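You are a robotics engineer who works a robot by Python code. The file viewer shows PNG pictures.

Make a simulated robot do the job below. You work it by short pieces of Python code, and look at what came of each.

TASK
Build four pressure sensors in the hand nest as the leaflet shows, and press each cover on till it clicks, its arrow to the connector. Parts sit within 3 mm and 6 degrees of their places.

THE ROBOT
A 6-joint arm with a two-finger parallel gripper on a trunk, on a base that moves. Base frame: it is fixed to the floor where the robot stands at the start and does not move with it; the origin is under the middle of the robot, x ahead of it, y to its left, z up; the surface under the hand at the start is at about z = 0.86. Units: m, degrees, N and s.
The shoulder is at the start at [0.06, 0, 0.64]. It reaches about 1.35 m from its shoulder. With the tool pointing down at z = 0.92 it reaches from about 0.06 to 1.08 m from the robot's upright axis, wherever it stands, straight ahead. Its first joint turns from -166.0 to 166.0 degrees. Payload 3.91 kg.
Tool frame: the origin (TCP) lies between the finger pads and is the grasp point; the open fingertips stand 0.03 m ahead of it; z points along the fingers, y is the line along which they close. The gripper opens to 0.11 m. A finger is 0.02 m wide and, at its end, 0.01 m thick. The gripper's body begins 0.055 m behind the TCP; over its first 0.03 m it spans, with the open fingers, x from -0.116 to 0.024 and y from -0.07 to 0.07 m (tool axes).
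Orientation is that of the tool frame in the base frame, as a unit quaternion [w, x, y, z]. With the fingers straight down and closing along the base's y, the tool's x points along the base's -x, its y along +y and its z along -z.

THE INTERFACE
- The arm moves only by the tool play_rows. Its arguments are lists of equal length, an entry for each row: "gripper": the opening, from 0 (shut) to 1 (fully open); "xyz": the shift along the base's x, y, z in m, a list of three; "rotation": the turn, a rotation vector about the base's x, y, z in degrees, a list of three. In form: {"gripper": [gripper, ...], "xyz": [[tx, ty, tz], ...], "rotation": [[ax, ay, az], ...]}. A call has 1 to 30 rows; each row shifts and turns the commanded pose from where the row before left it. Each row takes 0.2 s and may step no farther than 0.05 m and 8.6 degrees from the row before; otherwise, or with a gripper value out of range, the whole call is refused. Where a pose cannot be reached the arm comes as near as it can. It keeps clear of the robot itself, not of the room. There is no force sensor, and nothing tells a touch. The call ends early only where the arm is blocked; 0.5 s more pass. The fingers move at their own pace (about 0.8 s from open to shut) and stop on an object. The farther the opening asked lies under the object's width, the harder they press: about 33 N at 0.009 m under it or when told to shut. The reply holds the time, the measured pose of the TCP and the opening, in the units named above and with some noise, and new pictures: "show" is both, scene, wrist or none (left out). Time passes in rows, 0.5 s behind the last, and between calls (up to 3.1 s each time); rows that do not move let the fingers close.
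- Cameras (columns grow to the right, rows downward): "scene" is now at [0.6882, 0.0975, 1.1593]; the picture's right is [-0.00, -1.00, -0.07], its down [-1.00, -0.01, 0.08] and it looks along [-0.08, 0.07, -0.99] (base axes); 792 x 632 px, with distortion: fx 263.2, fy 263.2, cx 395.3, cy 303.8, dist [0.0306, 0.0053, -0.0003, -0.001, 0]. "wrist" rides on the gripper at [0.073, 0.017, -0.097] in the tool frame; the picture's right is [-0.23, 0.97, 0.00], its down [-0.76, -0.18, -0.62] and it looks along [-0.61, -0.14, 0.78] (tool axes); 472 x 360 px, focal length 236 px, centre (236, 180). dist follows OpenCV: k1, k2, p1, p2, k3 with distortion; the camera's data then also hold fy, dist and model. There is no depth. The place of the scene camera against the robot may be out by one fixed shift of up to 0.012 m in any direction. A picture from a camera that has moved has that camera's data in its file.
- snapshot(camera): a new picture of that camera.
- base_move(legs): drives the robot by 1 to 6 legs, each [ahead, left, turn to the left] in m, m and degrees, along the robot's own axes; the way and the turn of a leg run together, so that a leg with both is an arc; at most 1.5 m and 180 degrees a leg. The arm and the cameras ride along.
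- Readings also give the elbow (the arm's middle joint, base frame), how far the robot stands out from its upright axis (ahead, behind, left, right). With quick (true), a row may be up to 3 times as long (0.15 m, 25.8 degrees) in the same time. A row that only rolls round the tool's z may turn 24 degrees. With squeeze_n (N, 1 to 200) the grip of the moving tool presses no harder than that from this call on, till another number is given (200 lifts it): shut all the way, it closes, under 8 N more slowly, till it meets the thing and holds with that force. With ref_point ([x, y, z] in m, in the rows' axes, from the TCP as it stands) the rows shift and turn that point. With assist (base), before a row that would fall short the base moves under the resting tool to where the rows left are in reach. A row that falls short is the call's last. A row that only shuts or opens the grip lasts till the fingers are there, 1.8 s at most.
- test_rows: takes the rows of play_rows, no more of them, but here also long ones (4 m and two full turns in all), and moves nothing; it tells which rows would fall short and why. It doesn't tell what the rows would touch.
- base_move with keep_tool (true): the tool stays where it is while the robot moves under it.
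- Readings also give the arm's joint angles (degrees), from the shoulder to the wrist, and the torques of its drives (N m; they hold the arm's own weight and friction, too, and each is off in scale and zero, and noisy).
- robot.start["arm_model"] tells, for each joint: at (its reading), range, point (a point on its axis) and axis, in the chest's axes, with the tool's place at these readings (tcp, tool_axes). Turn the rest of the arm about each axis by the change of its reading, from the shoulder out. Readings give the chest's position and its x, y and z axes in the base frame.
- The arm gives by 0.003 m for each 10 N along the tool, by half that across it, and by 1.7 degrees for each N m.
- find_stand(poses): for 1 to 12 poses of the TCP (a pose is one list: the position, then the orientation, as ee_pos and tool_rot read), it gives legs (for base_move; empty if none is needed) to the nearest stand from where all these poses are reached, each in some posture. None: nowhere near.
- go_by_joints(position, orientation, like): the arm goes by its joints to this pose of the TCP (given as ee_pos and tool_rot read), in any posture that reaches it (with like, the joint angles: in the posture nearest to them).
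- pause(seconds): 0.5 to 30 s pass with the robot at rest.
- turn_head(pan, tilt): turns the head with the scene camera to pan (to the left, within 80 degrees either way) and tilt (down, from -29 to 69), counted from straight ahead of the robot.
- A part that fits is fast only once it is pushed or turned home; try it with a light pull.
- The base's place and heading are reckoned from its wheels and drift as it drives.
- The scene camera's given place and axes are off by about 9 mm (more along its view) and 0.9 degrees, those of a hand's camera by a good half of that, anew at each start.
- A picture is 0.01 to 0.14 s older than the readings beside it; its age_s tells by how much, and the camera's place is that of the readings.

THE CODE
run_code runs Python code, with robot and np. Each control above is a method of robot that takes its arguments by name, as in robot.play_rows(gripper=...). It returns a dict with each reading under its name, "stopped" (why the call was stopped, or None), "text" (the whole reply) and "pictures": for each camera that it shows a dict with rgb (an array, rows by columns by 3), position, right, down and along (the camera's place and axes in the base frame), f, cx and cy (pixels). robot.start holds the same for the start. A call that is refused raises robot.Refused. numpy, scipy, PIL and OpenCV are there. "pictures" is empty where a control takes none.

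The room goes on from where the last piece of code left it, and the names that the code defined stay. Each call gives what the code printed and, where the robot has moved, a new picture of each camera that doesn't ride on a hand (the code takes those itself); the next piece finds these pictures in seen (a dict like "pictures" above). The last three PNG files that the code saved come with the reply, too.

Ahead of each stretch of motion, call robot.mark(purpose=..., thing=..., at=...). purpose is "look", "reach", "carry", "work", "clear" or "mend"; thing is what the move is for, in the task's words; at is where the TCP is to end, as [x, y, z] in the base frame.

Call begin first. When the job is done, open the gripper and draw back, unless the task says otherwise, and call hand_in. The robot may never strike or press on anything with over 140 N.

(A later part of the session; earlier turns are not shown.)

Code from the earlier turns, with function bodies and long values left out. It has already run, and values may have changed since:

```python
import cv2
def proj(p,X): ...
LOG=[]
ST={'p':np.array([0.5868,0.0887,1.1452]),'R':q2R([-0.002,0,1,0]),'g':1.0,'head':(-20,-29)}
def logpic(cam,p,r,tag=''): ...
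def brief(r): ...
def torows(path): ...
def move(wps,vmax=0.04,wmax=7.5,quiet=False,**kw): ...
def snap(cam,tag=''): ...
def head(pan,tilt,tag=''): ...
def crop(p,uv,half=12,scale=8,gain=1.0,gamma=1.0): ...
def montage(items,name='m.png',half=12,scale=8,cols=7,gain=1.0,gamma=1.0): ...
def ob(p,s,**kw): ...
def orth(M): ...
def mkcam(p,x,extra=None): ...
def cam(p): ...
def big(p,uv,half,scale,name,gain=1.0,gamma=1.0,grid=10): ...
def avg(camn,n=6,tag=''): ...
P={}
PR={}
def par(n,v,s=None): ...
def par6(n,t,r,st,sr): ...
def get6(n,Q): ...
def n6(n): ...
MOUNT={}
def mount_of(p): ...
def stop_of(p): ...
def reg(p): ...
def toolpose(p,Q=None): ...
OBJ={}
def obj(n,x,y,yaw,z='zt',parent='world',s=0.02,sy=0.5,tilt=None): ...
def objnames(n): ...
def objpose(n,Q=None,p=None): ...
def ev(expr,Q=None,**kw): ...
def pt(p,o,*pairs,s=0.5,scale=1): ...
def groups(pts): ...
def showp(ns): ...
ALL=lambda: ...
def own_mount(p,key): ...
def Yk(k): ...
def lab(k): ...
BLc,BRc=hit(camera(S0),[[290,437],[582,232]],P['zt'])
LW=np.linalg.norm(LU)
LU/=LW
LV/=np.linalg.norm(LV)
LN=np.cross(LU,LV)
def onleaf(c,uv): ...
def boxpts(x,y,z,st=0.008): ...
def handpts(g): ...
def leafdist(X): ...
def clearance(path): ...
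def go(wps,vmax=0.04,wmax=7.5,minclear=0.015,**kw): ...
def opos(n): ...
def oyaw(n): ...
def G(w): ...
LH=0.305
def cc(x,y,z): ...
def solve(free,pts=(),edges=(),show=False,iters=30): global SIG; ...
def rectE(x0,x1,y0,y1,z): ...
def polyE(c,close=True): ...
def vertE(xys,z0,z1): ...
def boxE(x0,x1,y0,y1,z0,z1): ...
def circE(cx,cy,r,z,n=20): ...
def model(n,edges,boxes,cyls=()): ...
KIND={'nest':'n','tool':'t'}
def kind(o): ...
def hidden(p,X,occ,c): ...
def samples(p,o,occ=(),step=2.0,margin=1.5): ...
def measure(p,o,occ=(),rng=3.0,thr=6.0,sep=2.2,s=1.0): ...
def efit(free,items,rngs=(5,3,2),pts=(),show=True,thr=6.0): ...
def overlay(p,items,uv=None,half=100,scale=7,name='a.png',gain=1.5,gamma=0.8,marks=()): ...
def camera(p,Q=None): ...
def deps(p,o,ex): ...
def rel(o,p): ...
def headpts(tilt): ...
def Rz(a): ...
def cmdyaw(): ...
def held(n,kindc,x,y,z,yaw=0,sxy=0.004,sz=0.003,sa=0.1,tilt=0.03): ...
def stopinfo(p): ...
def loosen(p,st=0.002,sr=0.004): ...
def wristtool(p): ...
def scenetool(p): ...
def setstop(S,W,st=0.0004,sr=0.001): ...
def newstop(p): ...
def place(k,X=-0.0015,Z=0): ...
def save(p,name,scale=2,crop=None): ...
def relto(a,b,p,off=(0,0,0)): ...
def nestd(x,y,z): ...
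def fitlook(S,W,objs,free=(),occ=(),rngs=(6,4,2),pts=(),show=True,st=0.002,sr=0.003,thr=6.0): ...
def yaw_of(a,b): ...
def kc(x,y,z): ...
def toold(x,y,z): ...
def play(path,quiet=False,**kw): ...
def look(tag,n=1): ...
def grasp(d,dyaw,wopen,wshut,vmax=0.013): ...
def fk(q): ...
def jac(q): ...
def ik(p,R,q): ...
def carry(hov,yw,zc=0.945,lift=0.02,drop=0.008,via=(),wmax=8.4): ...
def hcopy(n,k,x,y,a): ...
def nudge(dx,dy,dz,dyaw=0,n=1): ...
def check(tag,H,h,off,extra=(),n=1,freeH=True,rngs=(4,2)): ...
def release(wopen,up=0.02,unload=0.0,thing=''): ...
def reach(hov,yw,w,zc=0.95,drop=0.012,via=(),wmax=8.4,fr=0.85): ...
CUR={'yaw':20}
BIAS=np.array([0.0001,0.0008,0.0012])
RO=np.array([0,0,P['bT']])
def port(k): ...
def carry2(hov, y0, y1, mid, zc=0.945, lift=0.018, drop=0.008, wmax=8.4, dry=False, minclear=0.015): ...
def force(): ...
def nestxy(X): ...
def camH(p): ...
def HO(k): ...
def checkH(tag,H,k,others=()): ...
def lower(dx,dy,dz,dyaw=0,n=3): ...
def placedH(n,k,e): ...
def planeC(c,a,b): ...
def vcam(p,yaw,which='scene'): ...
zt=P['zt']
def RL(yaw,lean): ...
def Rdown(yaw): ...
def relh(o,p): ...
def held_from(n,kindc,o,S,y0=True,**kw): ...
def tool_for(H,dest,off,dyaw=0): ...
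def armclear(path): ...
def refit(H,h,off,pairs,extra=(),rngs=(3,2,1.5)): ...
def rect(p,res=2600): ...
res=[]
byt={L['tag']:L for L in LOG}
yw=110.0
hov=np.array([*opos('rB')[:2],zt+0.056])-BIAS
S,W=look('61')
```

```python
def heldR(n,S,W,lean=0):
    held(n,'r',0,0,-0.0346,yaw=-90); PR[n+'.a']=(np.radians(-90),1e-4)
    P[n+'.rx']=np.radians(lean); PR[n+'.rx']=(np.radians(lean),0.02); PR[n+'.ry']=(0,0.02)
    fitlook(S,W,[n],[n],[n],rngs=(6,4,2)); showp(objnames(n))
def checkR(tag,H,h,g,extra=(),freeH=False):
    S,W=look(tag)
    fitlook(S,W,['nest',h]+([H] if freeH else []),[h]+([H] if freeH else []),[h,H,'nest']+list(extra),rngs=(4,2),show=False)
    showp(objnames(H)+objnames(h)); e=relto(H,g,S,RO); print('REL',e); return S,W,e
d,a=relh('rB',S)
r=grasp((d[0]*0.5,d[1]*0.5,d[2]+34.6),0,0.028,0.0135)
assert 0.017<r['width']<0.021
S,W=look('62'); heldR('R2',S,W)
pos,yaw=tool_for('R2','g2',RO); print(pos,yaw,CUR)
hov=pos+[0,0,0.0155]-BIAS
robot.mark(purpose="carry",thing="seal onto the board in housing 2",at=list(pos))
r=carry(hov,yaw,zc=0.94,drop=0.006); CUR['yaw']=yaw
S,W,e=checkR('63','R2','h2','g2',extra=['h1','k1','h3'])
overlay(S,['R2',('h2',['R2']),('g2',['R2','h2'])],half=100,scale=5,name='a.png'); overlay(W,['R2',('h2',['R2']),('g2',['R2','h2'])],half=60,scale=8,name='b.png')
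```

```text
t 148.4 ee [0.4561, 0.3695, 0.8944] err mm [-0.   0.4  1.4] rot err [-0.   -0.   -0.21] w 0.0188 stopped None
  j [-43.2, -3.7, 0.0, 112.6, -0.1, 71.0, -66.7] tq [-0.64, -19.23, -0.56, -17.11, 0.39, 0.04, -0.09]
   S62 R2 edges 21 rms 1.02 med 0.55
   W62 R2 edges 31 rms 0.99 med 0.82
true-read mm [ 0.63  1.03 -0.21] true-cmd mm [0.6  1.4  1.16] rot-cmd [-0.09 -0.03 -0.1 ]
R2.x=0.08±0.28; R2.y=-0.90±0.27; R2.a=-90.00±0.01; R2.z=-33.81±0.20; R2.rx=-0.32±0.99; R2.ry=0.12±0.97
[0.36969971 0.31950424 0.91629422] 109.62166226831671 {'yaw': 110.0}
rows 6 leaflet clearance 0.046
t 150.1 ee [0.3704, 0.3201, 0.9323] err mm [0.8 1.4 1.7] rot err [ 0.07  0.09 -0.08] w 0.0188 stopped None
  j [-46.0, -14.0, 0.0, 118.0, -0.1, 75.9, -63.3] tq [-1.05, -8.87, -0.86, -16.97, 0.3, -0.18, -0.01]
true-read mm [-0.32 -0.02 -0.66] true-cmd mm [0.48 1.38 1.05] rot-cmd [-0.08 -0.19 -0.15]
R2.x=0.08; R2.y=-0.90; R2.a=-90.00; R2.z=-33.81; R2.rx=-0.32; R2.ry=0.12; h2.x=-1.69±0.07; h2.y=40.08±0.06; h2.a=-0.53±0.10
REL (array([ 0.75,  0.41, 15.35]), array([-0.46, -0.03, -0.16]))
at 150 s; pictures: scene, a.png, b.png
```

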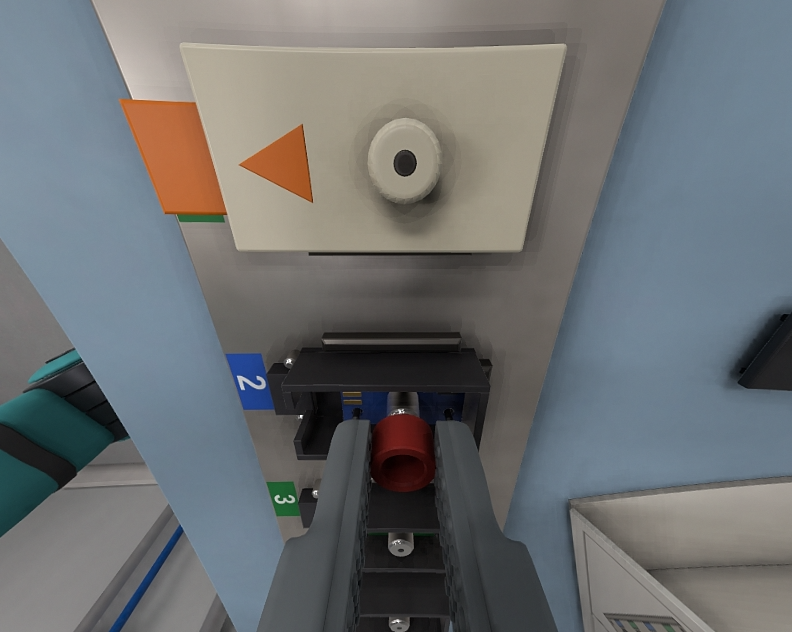

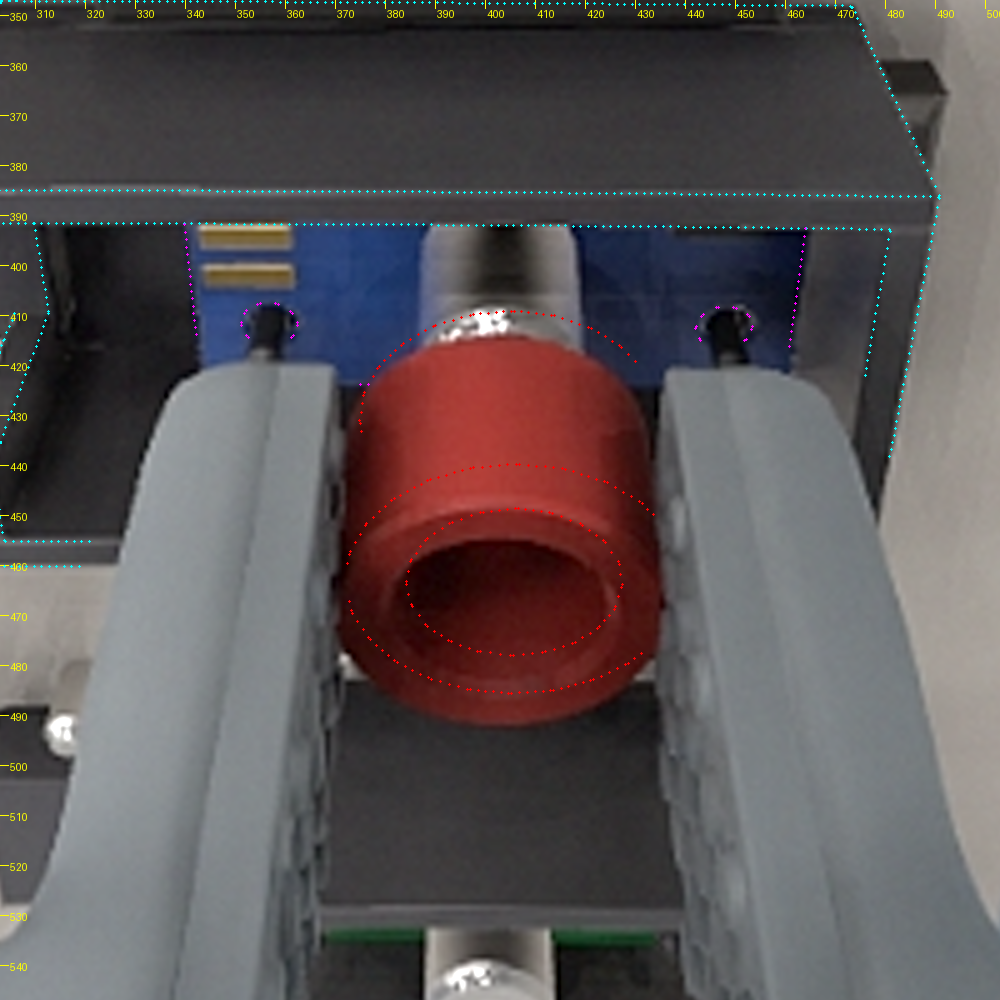

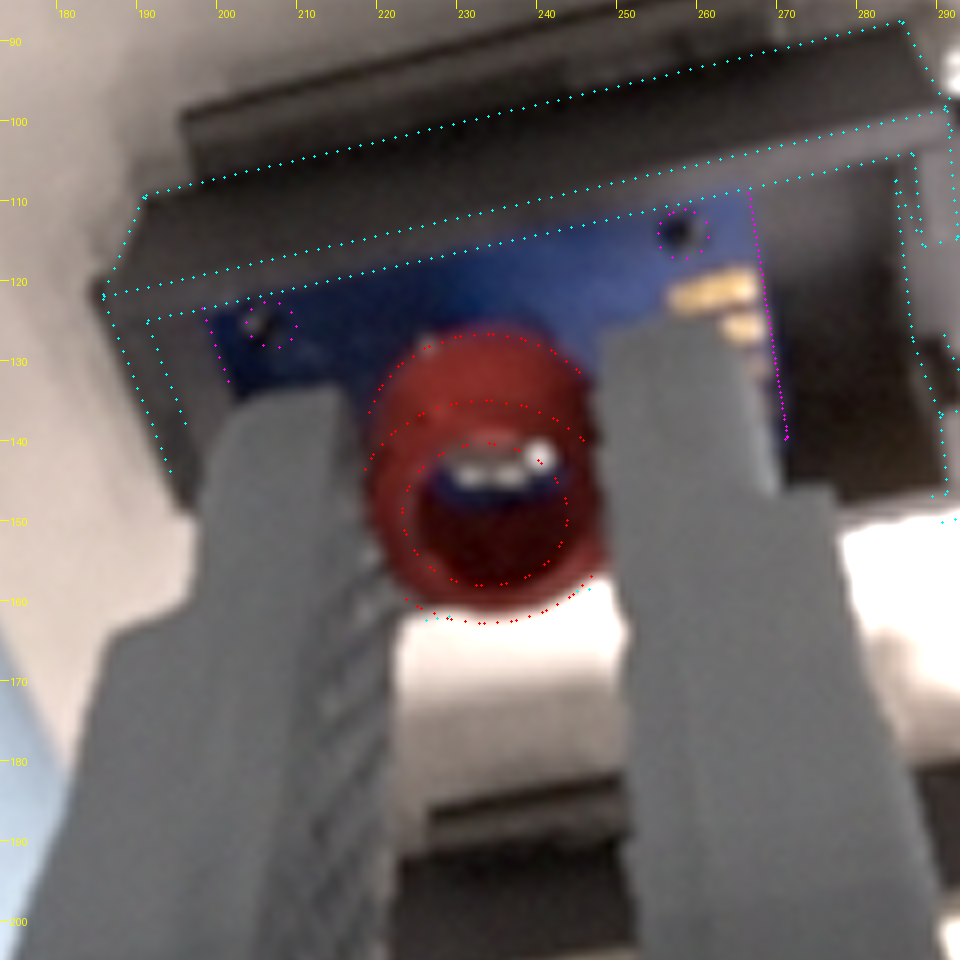

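```python
def heldR(n,o,prs,lean=0):
    S=prs[0][0]; d,_=rel(o,S); print('expected',d)
    held(n,'r',d[0]/1e3,0,d[2]/1e3,yaw=-90); PR[n+'.a']=(np.radians(-90),1e-4)
    P[n+'.rx']=np.radians(lean); PR[n+'.rx']=(np.radians(lean),0.03); PR[n+'.ry']=(0,0.02)
    efit(objnames(n),[(p,n,[n]) for pr in prs for p in pr],rngs=(9,6,4,2)); showp(objnames(n))
heldR('R2','rB',[(S62,W62),(S63,W63)])
print(relto('R2','g2',S63,RO)); showp(objnames('R1'))
overlay(S62,['R2'],uv=np.array([402,450]),half=60,scale=8,name='a.png'); overlay(W62,['R2'],uv=np.array([235,145]),half=40,scale=12,name='b.png'); overlay(S63,['R2'],uv=np.array([402,450]),half=60,scale=8,name='c.png')
```

```text
expected [-1.000e-02 -8.000e-02 -3.438e+01]
   S62 R2 edges 85 rms 0.29 med 0.14
   W62 R2 edges 33 rms 0.65 med 0.53
   S63 R2 edges 66 rms 0.28 med 0.20
   W63 R2 edges 34 rms 0.68 med 0.62
R2.x=-0.63±0.14; R2.y=-0.10±0.09; R2.a=-90.00±0.01; R2.z=-32.50±0.09; R2.rx=-0.60±0.26; R2.ry=-0.40±0.41
(array([-0.06, -0.3 , 16.65]), array([-0.73, -0.55, -0.16]))
R1.x=-0.15; R1.y=-0.08; R1.a=-90.00; R1.z=-34.24; R1.rx=-0.19; R1.ry=-0.04
at 150 s; pictures: a.png, b.png, c.png
```

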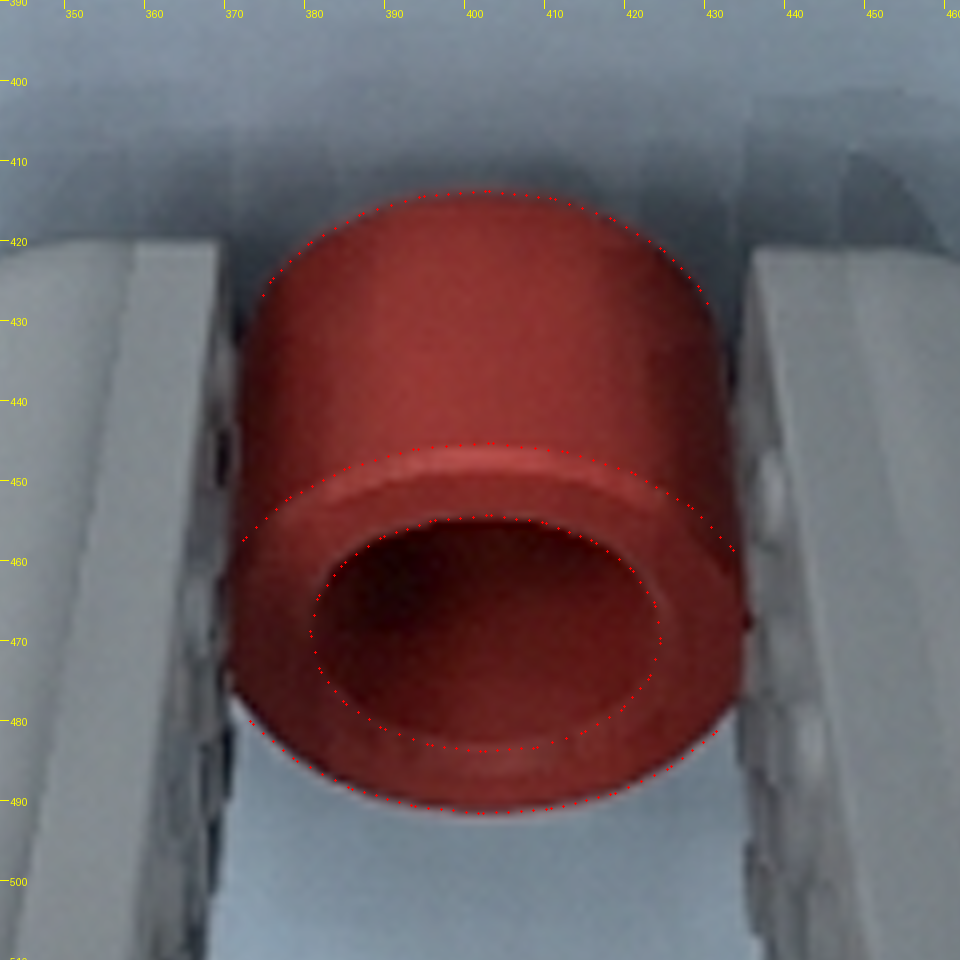

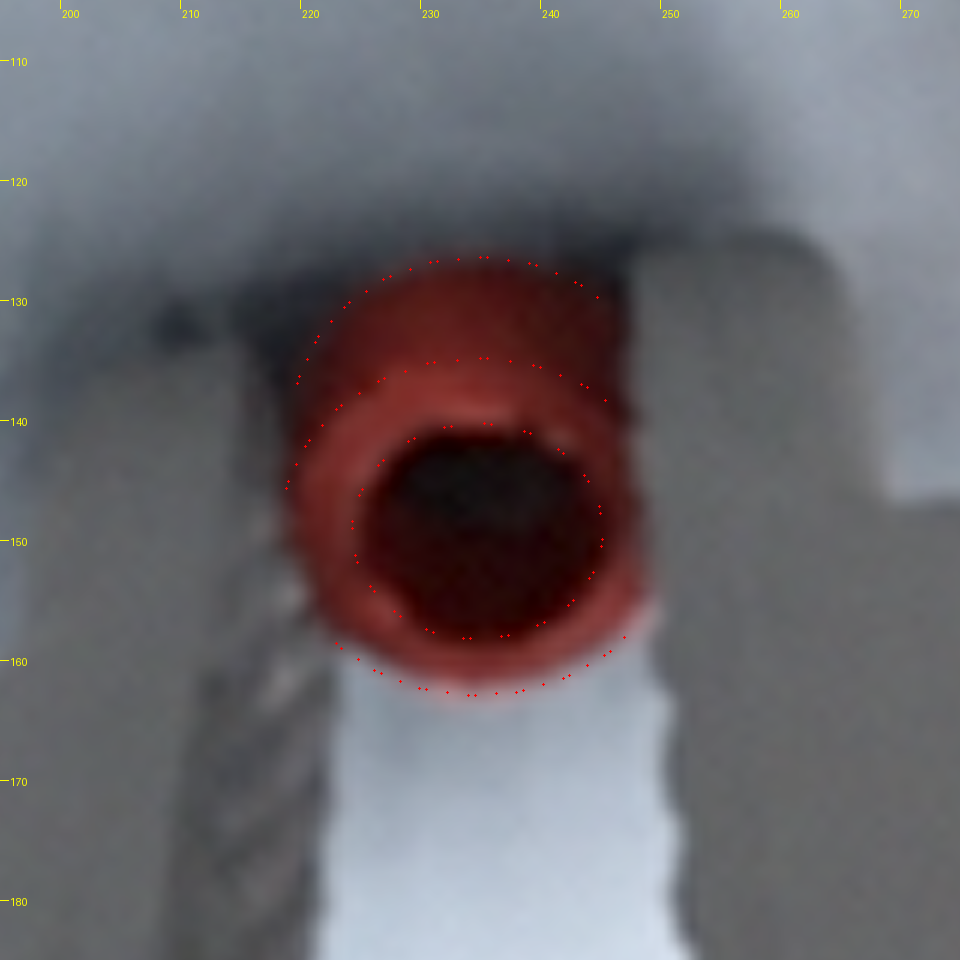

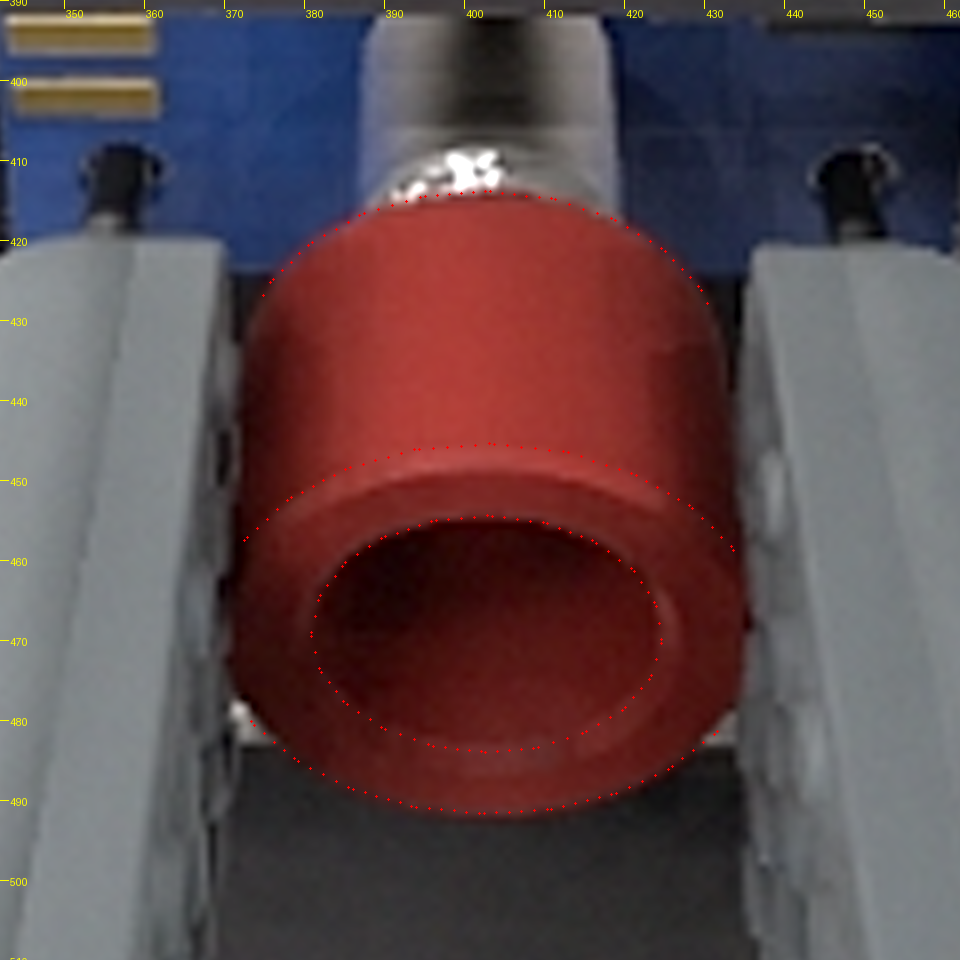

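```python
print({k:round(v*1e3,2) for k,v in P.items() if '.' not in k})
t,R=objpose('H4',P,S44)
for sx in (-1,1):
  print([ (z,np.round(proj(camera(S44),R@np.array([0.00546+sx*0.0175,-0.0085,z/1e3])+t)[0],1).tolist()) for z in (8,10,12,14,16)])
big(S44,np.array([380,450]),60,8,'a.png',gain=3.0,gamma=0.8)
big(S46,np.array([335,60]),40,10,'b.png',gain=2.0,gamma=0.8)
t,R=objpose('h4',P,S46)
for sx in (-1,1):
  print([ (z,np.round(proj(camera(S46),R@np.array([0.00546+sx*0.0175,-0.0085,z/1e3])+t)[0],1).tolist()) for z in (8,10,12,14,16)])
```

```text
{'zt': 859.81, 'hL': 66.63, 'hW': 35.72, 'hH': 21.05, 'tL': 12.6, 'tW': 21.04, 'tH': 7.03, 'p1': 23.92, 'p2': -12.54, 'py': -7.23, 'pH': 11.51, 'fw': 9.75, 'fz': 30.09, 'g1_x': 456.67, 'g1_y': 71.22, 'g1_z': 872.08, 'g2_x': 440.02, 'g2_y': 476.22, 'g2_z': 869.17, 'cp_x': 652.83, 'cp_y': -192.29, 'cp_z': 877.17, 'ca_x': 623.72, 'ca_y': -207.96, 'ca_z': 867.71, 'c7_x': 700.25, 'c7_y': 144.93, 'c7_z': 1022.59, 'c6_x': 639.06, 'c6_y': 225.9, 'c6_z': 1022.25, 'nT': 13.48, 'pit': 79.99, 'ri': 18.42, 'ro': 24.47, 'r1': 26.0, 'r2': -25.81, 'rh': 4.21, 'rH': 5.79, 'rc': 1.54, 'bi': 32.15, 'bo': 38.99, 'bw': 12.0, 'qX': -38.51, 'qY': 14.23, 'qH': 6.2, 'la': -52.17, 'lb': -66.07, 'lw': 14.91, 'sX1': 55.1, 'sX2': -58.62, 'sY': 165.99, 'wt': 2.73, 'sW': 14.99, 'lH': 7.1, 'lY': 11.13, 'lF': -18.87, 'fl': 3.57, 'bL': 47.85, 'bW': 27.92, 'bT': 1.19, 'o1': 18.52, 'o2': -17.96, 'oy': -7.3, 'sH': 13.26, 'sx': 0.08, 'cW': 21.04, 'cH': 13.02, 'nW': 14.03, 'cg': 3.85, 'fT': 2.57, 'cL': 15.88, 'fy': 0.81, 'sR': 5.2, 'oR': 2.23, 'dR': 1.5, 'wx': -0.33, 'wy': 3.74, 'vL': 66.68, 'vW': 36.21, 'vT': 2.73, 'vD': 4.45, 'vp': 5.5, 'vH': 13.26, 'vR': 6.0, 'a0': -27.77, 'a1': -14.21, 'aw': 6.78, 'vd': 2.05, 'eR': 10.0, 'eI': 6.39, 'eH': 11.0, 'hz': 0.75}
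[(8, [367.0, 400.8]), (10, [366.2, 405.9]), (12, [365.4, 411.2]), (14, [364.6, 416.9]), (16, [363.8, 422.8])]
[(8, [370.0, 476.2]), (10, [369.4, 482.1]), (12, [368.8, 488.3]), (14, [368.2, 494.8]), (16, [367.5, 501.5])]
[(8, [335.4, 71.7]), (10, [333.1, 67.5]), (12, [330.5, 62.9]), (14, [327.8, 58.0]), (16, [324.8, 52.7])]
[(8, [517.8, 70.8]), (10, [522.3, 66.5]), (12, [527.2, 61.8]), (14, [532.5, 56.7]), (16, [538.3, 51.1])]
at 150 s; pictures: a.png, b.png
```

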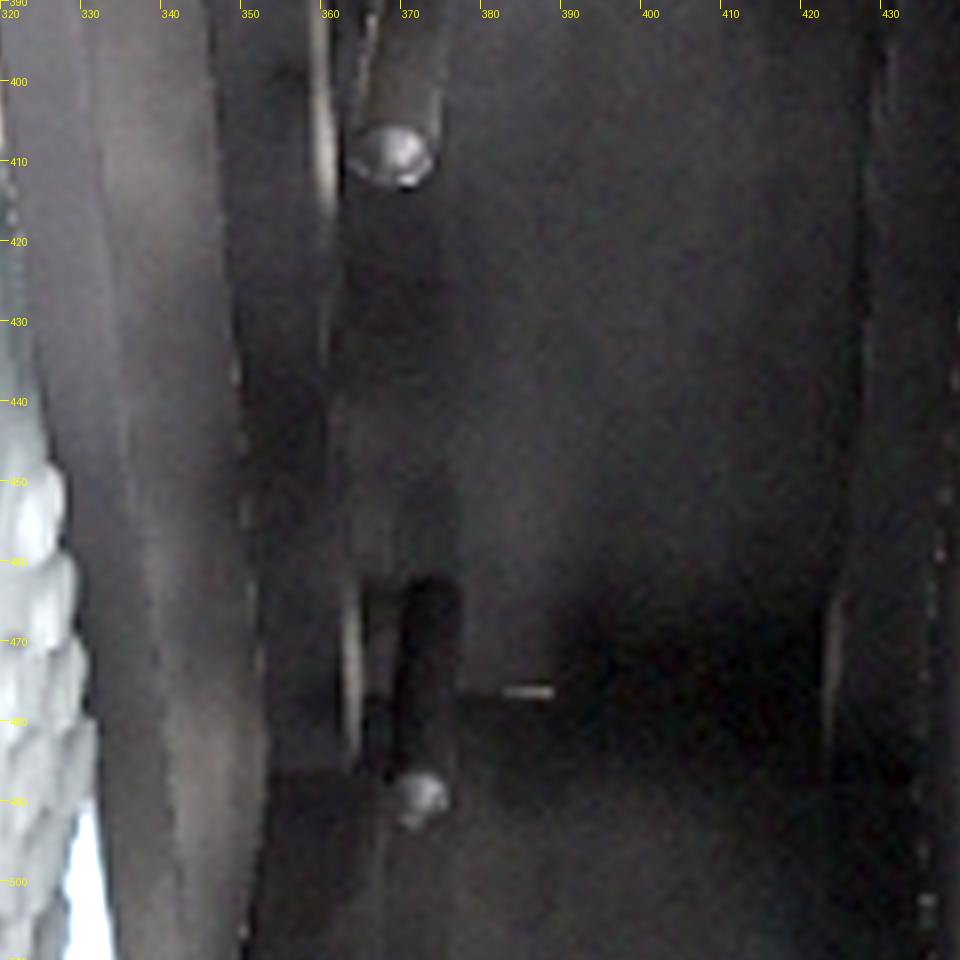

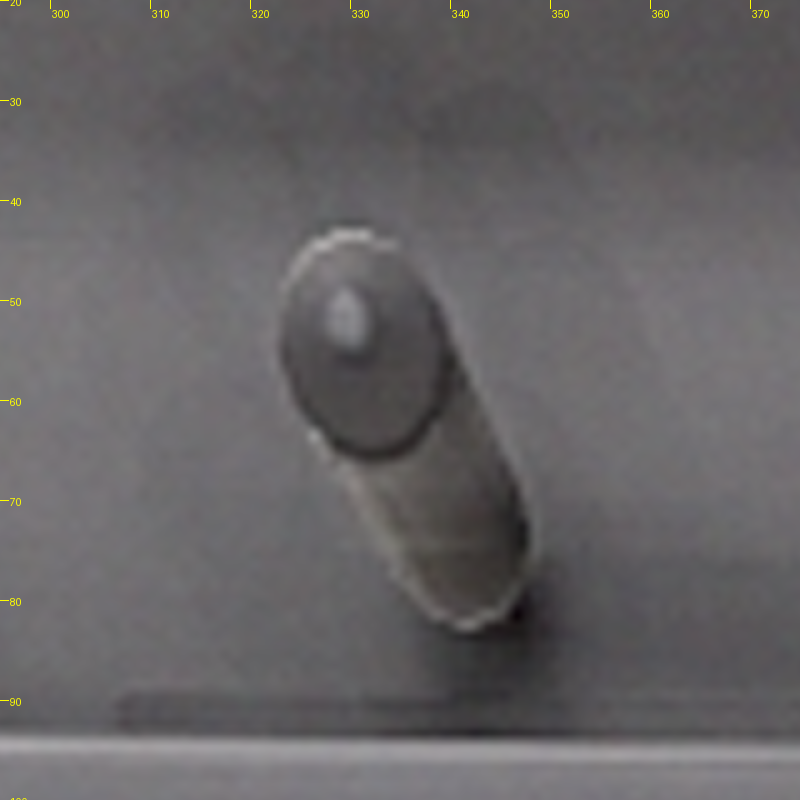

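```python
r=lower(0.05,0.15,-15.2,0,n=5)
S,W,e=checkR('64','R2','h2','g2',extra=['h1','k1','h3'])
overlay(S,['R2',('h2',['R2']),('g2',['R2','h2'])],half=100,scale=5,name='a.png'); overlay(W,['R2',('h2',['R2']),('g2',['R2','h2'])],half=60,scale=8,name='b.png')
```

```text
t 151.5 ee [0.3697, 0.3211, 0.9165] err mm [0.1 2.2 1.1] rot err [ 0.07  0.09 -0.08] w 0.0188 stopped None
  j [-46.0, -13.7, 0.0, 119.3, -0.1, 74.2, -63.3] tq [-0.28, -9.25, -0.62, -16.12, 0.2, -0.12, -0.02]
true-read mm [ 0.71 -0.63  0.35] true-cmd mm [0.81 1.61 1.46] rot-cmd [-0.07 -0.1  -0.22]
R2.x=-0.63; R2.y=-0.10; R2.a=-90.00; R2.z=-32.50; R2.rx=-0.60; R2.ry=-0.40; h2.x=-1.64±0.07; h2.y=39.96±0.05; h2.a=-0.36±0.09
REL (array([0.29, 0.07, 1.86]), array([-0.7 , -0.46, -0.4 ]))
at 151 s; pictures: scene, a.png, b.png
```

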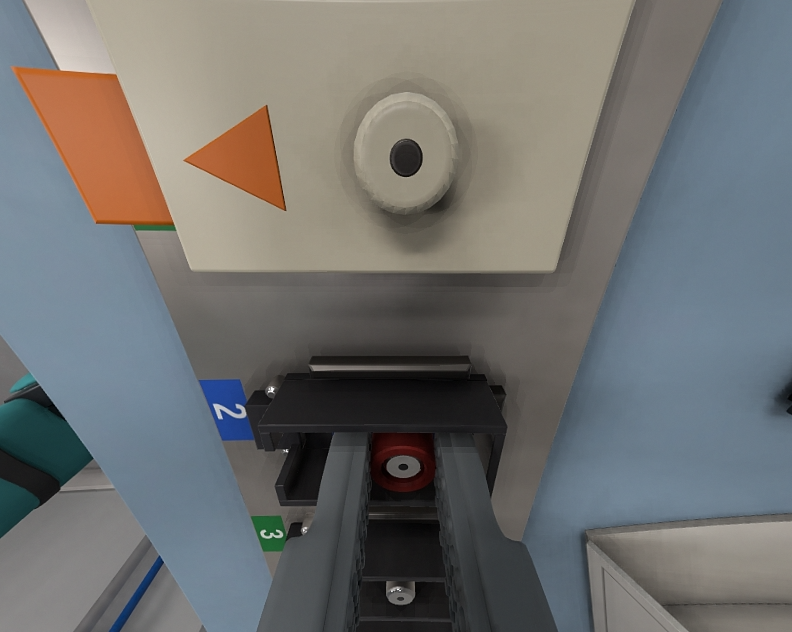

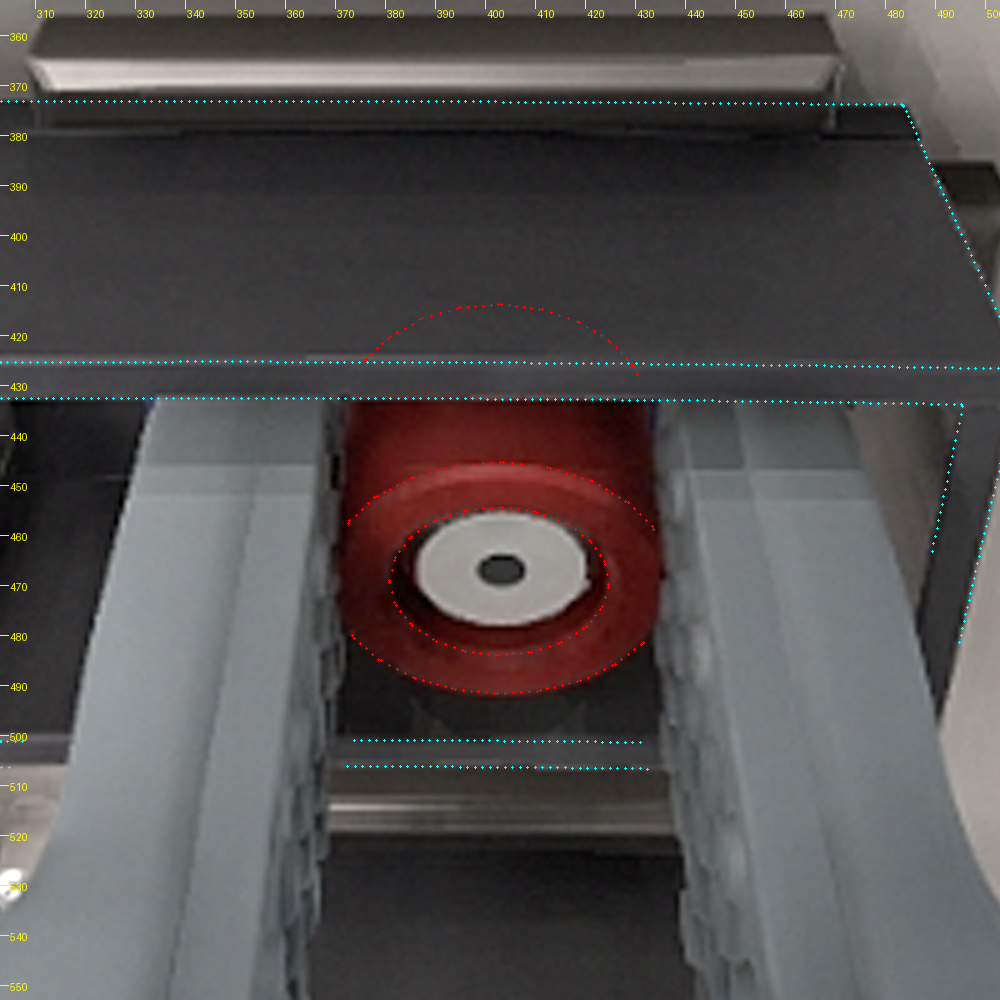

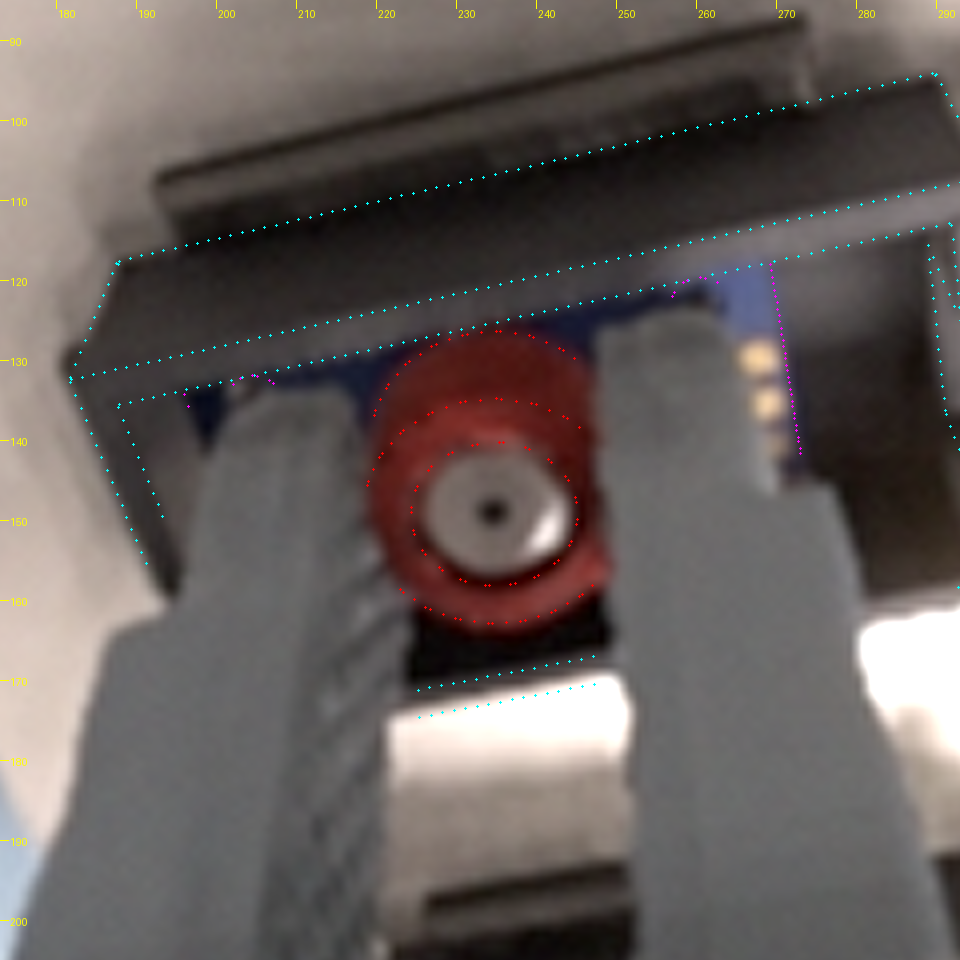

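```python
release(0.024,up=0.024,unload=0.0,thing='seal in housing 2')
S,W=look('65')
KIND['r2_']='r'; obj('r2_',0,0,0,z=(RO[2],0.002),parent='g2',s=0.001,sy=1e-4)
fitlook(S,W,['nest','h2'],['h2'],['h2','nest','h1','k1','h3'],rngs=(4,2),show=False)
efit(objnames('r2_'),[(S,'r2_',['h2','r2_']),(W,'r2_',['h2','r2_'])],rngs=(5,3,2)); showp(objnames('r2_'))
overlay(S,[('r2_',['h2'])],half=60,scale=8,name='c.png')
yw=110.0
hov=np.array([*opos('rC')[:2],zt+0.056])-BIAS
if P['r2_.z']<0.0023:
    robot.mark(purpose="reach",thing="seal for place 3",at=[hov[0],hov[1],zt+0.0346])
    r=reach(hov,yw,0.032,zc=0.944,via=[(0.50,0.45,0.948,110)])
    S,W=look('66')
    fitlook(S,W,['rC'],['rC.x','rC.y'],['rC'],rngs=(8,5,3,2))
    print(relh('rC',S))
    overlay(S,['rC'],half=60,scale=8,name='a.png'); overlay(W,['rC'],half=50,scale=9,name='b.png')
```

```text
true-read mm [-0.14  1.08 -0.59] true-cmd mm [0.36 1.12 1.01] rot-cmd [-0.03 -0.19 -0.13]
   S65 r2_ edges 82 rms 0.43 med 0.13
   W65 r2_ edges 56 rms 0.63 med 0.37
r2_.x=0.20±0.07; r2_.y=0.15±0.16; r2_.a=0.00±0.01; r2_.z=2.09±0.17
rows 13 leaflet clearance 0.052
t 157.0 ee [0.6758, 0.5568, 0.9155] err mm [-0.7  2.3  0.9] rot err [-0.06  0.32 -0.21] w 0.0319 stopped None
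  j [-42.1, 23.4, 0.0, 75.5, 0.2, 81.0, -67.8] tq [-0.39, -50.01, -1.06, -17.39, 0.32, -0.14, -0.06]
   S66 rC edges 99 rms 0.39 med 0.18
   W66 rC edges 57 rms 0.42 med 0.34
true-read mm [0.9  0.13 0.26] true-cmd mm [0.25 2.4  1.15] rot-cmd [-0.03  0.29 -0.15]
(array([ -1.6 ,   1.01, -55.95]), np.float64(-107.19))
at 157 s; pictures: scene, c.png, a.png, b.png
```

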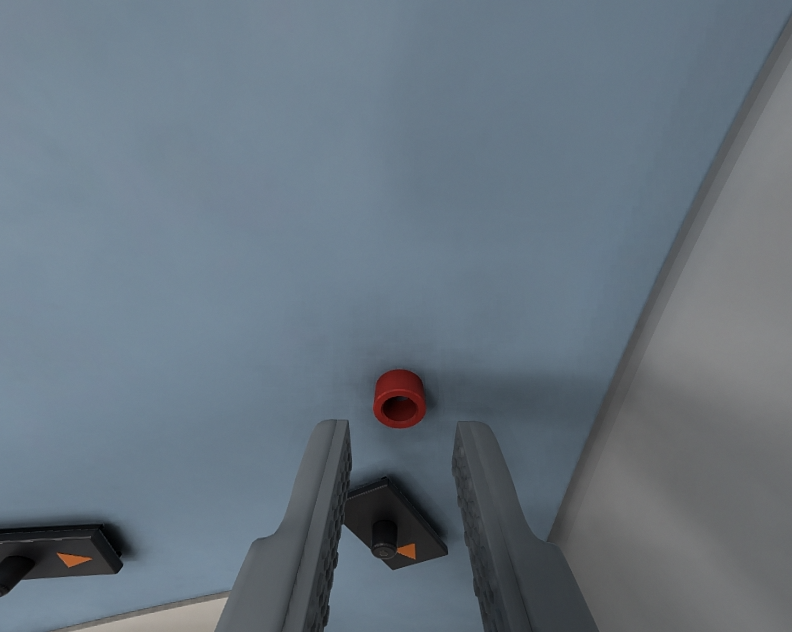

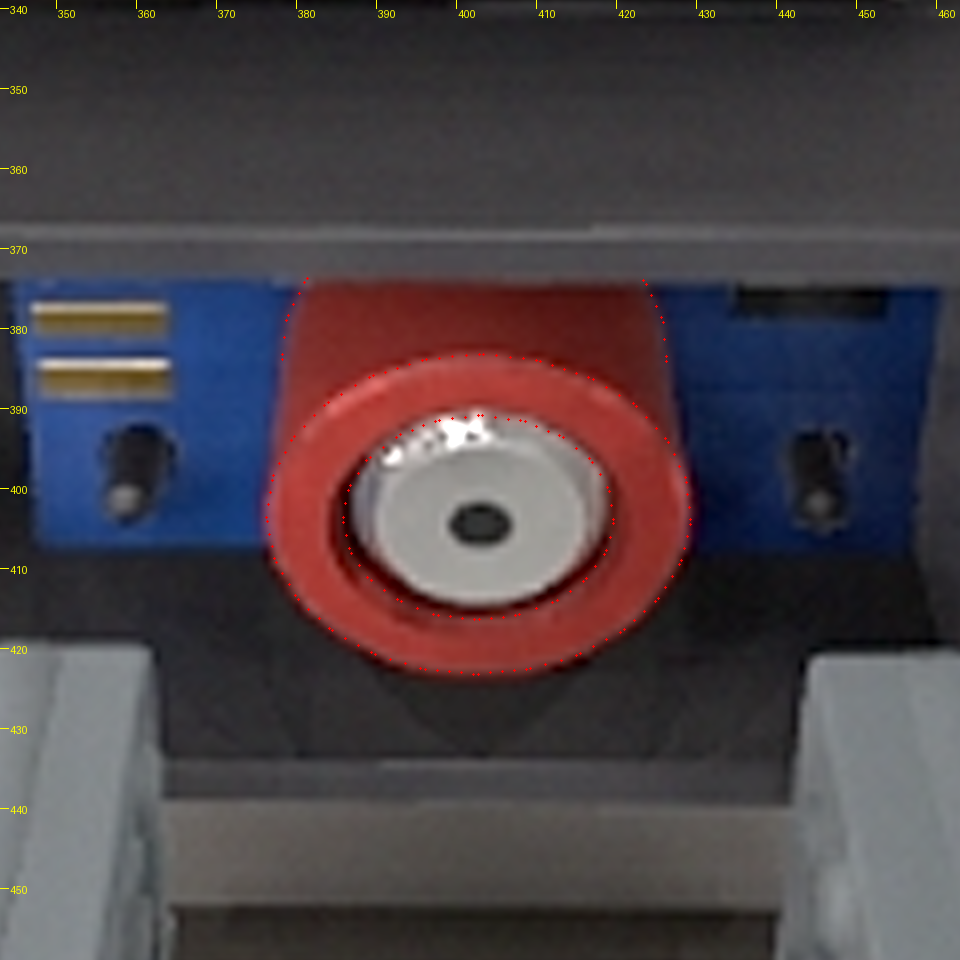

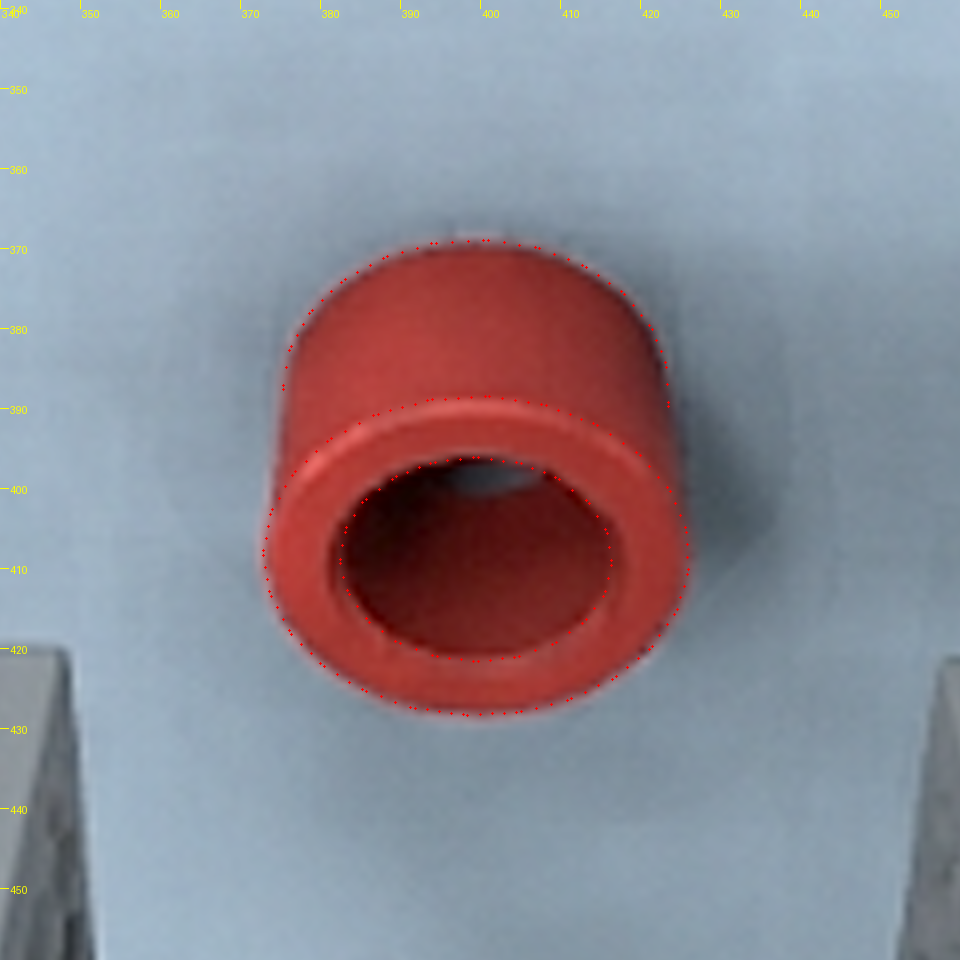

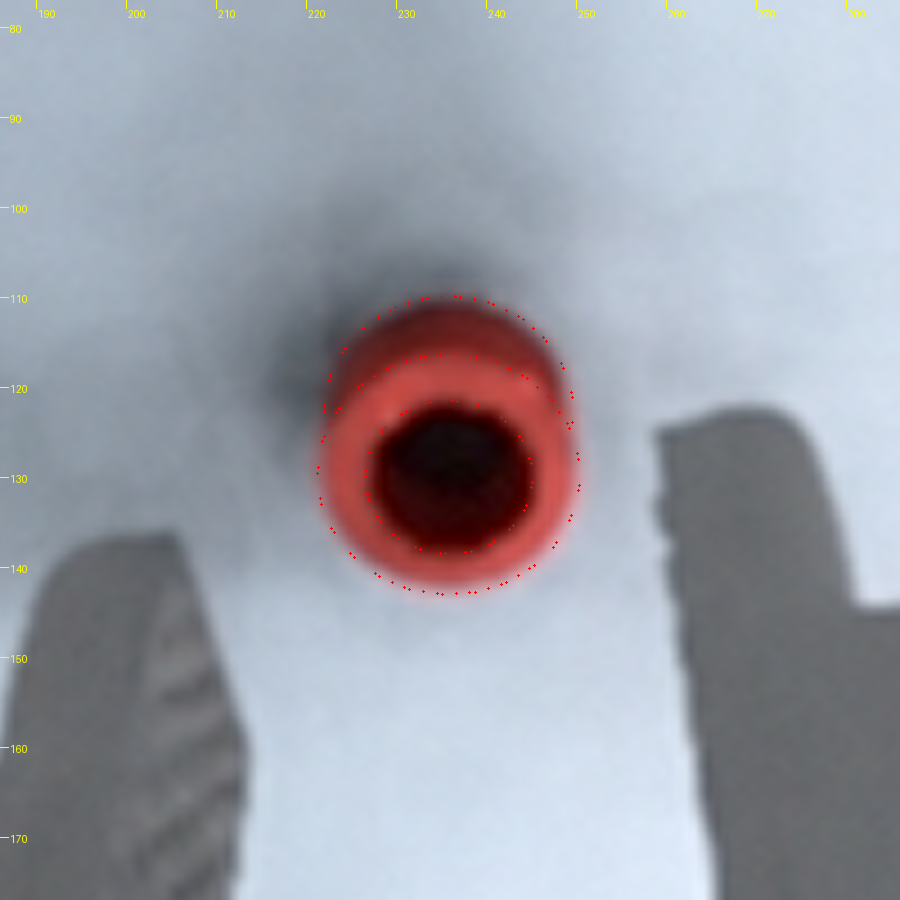

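```python
showp(objnames('r1_')); print(OBJ['r1_'])
d,a=relh('rC',S)
r=grasp((d[0]*0.6,d[1]*0.6,d[2]+34.9),0,0.028,0.0135)
assert 0.017<r['width']<0.021
S,W=look('67'); heldR('R3','rC',[(S,W)])
overlay(S,['R3'],uv=np.array([402,450]),half=60,scale=8,name='a.png')
# top views of the green board taken earlier give its can's place
for p in (S58,S59,S60):
    keep=dict(P)
    efit(['h3.x','h3.y','h3.a'],[(p,'h3',['h3'])],rngs=(4,2),show=False)
    t,R=objpose('g3'); uv=proj(camera(p),R@np.array([P['sx'],0,P['sH']])+t)[0]; print(np.round(uv,1)); showp(objnames('h3'))
    P.update(keep)
big(S60,np.array([411,160]),50,8,'b.png')
```

```text
r1_.x=0.00; r1_.y=0.00; r1_.a=0.00; r1_.z=1.19
{'z': None, 'parent': 'g1', 'tilt': False}
t 159.0 ee [0.6753, 0.5547, 0.8935] err mm [-0.9  1.3 -0.1] rot err [ 0.12 -0.23 -0.21] w 0.0189 stopped None
  j [-42.1, 23.3, 0.0, 77.9, 0.0, 78.3, -67.7] tq [-0.3, -48.42, -0.79, -17.48, 0.24, -0.05, -0.01]
expected [ -0.24  -0.59 -34.26]
   S67 R3 edges 91 rms 0.30 med 0.13
   W67 R3 edges 32 rms 0.56 med 0.61
R3.x=0.10±0.19; R3.y=-0.00±0.11; R3.a=-90.00±0.01; R3.z=-33.59±0.12; R3.rx=-0.29±0.33; R3.ry=0.24±0.48
[403.5 159.5]
h3.x=-2.04±0.01; h3.y=-40.17±0.01; h3.a=0.12±0.02
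[405.6 166.6]
h3.x=-2.15±0.01; h3.y=-40.14±0.01; h3.a=0.03±0.02
[413.1 161. ]
h3.x=-2.07±0.01; h3.y=-40.19±0.01; h3.a=0.00±0.02
at 159 s; pictures: scene, a.png, b.png
```

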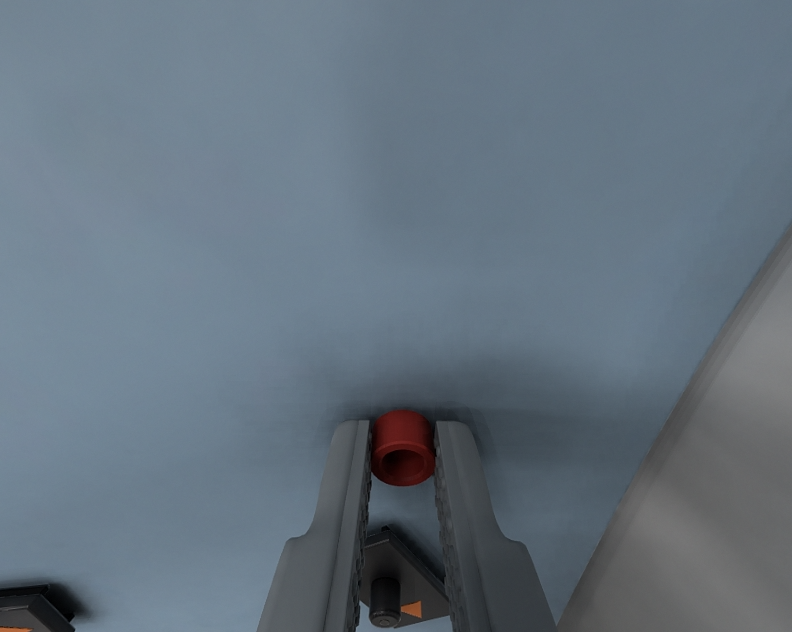

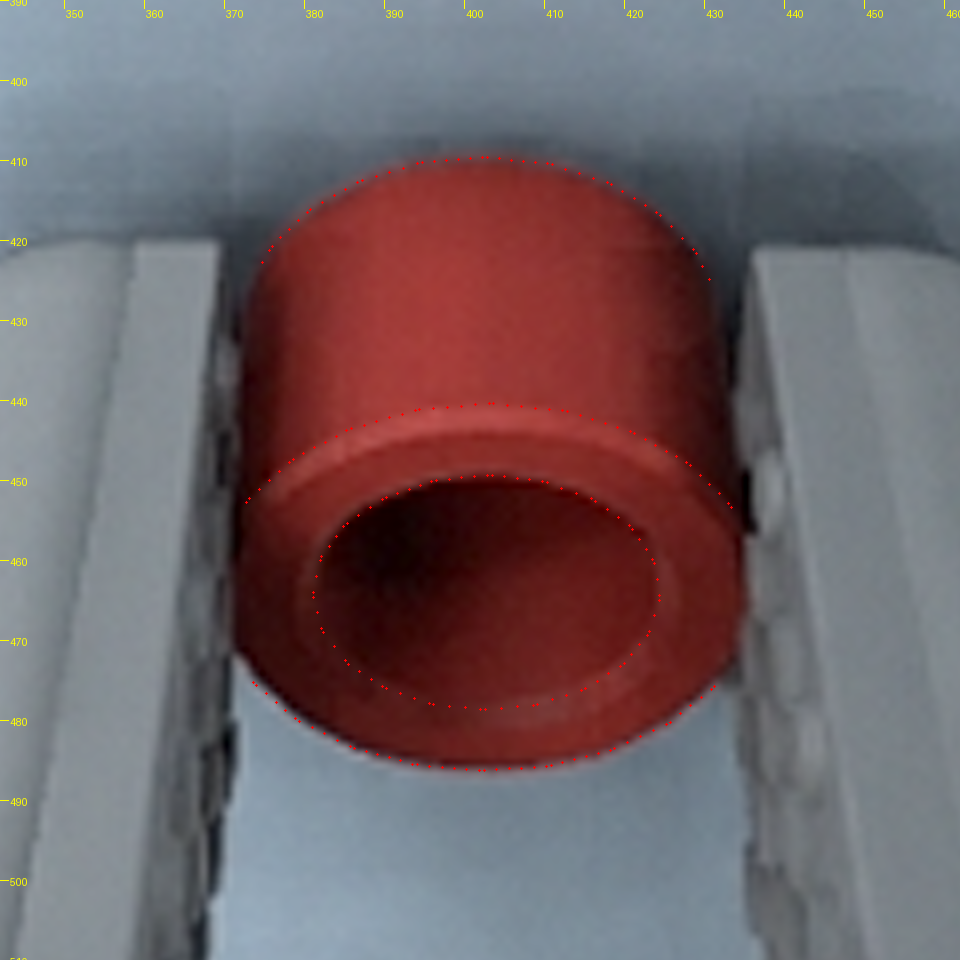

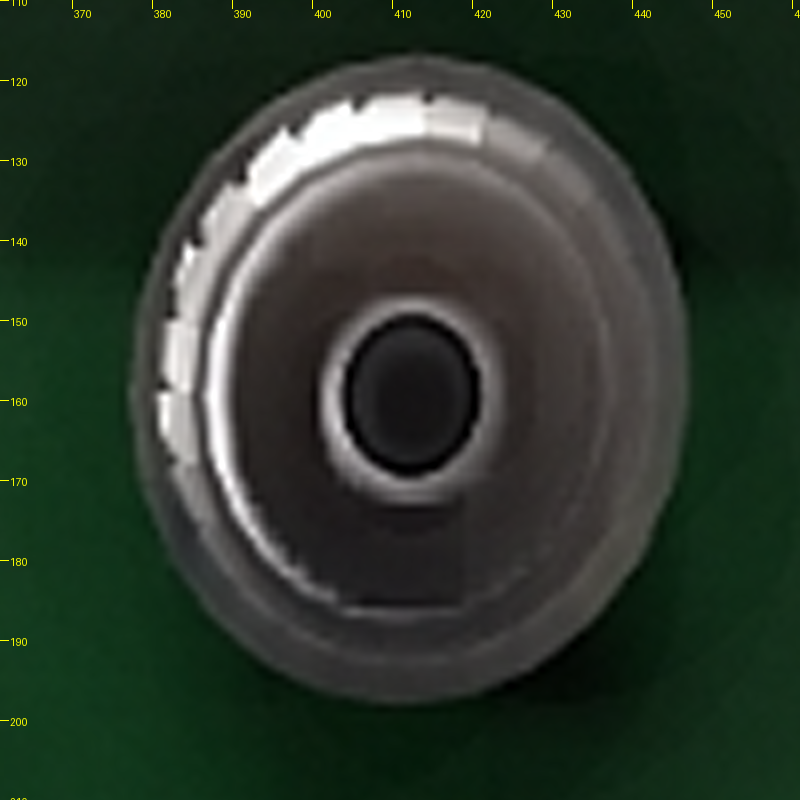

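```python
pos,yaw=tool_for('R3','g3',RO); print(pos,yaw,CUR)
hov=pos+[0,0,0.0155]-BIAS; y0=cmdyaw(); p0=ST['p']
mid=[(p0[0]-0.02,p0[1]-0.01,0.93,y0),(0.49,0.44,0.944,y0),(0.43,0.35,0.946,yaw),(hov[0]+0.005,hov[1]+0.018,0.941,yaw)]
print(carry2(hov,y0,yaw,mid,drop=0.006,dry=True))
robot.mark(purpose="carry",thing="seal onto the board in housing 3",at=list(pos))
r=carry2(hov,y0,yaw,mid,drop=0.006,minclear=0.025)
S,W,e=checkR('68','R3','h3','g3',extra=['h2','h4'])
overlay(S,['R3',('h3',['R3']),('g3',['R3','h3'])],half=100,scale=5,name='a.png'); overlay(W,['R3',('h3',['R3']),('g3',['R3','h3'])],half=60,scale=8,name='b.png')
```

```text
[0.39813068 0.24434399 0.91607738] 109.93428889181533 {'yaw': 110.0}
(15, np.float64(0.04945390569780186))
rows 15 leaflet clearance 0.049
t 163.2 ee [0.3983, 0.2453, 0.9322] err mm [0.3 1.8 1.8] rot err [ 0.09 -0.07 -0.14] w 0.0189 stopped None
  j [-36.0, -16.9, 0.0, 120.4, 0.0, 76.3, -73.8] tq [-0.73, -6.54, -0.56, -17.04, 0.38, 0.04, -0.07]
true-read mm [-0.39 -0.48 -1.09] true-cmd mm [-0.12  1.28  0.73] rot-cmd [-0.02 -0.14 -0.04]
R3.x=0.10; R3.y=-0.00; R3.a=-90.00; R3.z=-33.59; R3.rx=-0.29; R3.ry=0.24; h3.x=-1.98±0.07; h3.y=-40.25±0.06; h3.a=-0.03±0.10
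REL (array([ 0.33,  0.51, 15.03]), array([-0.35,  0.11, -0.23]))
at 163 s; pictures: scene, a.png, b.png
```

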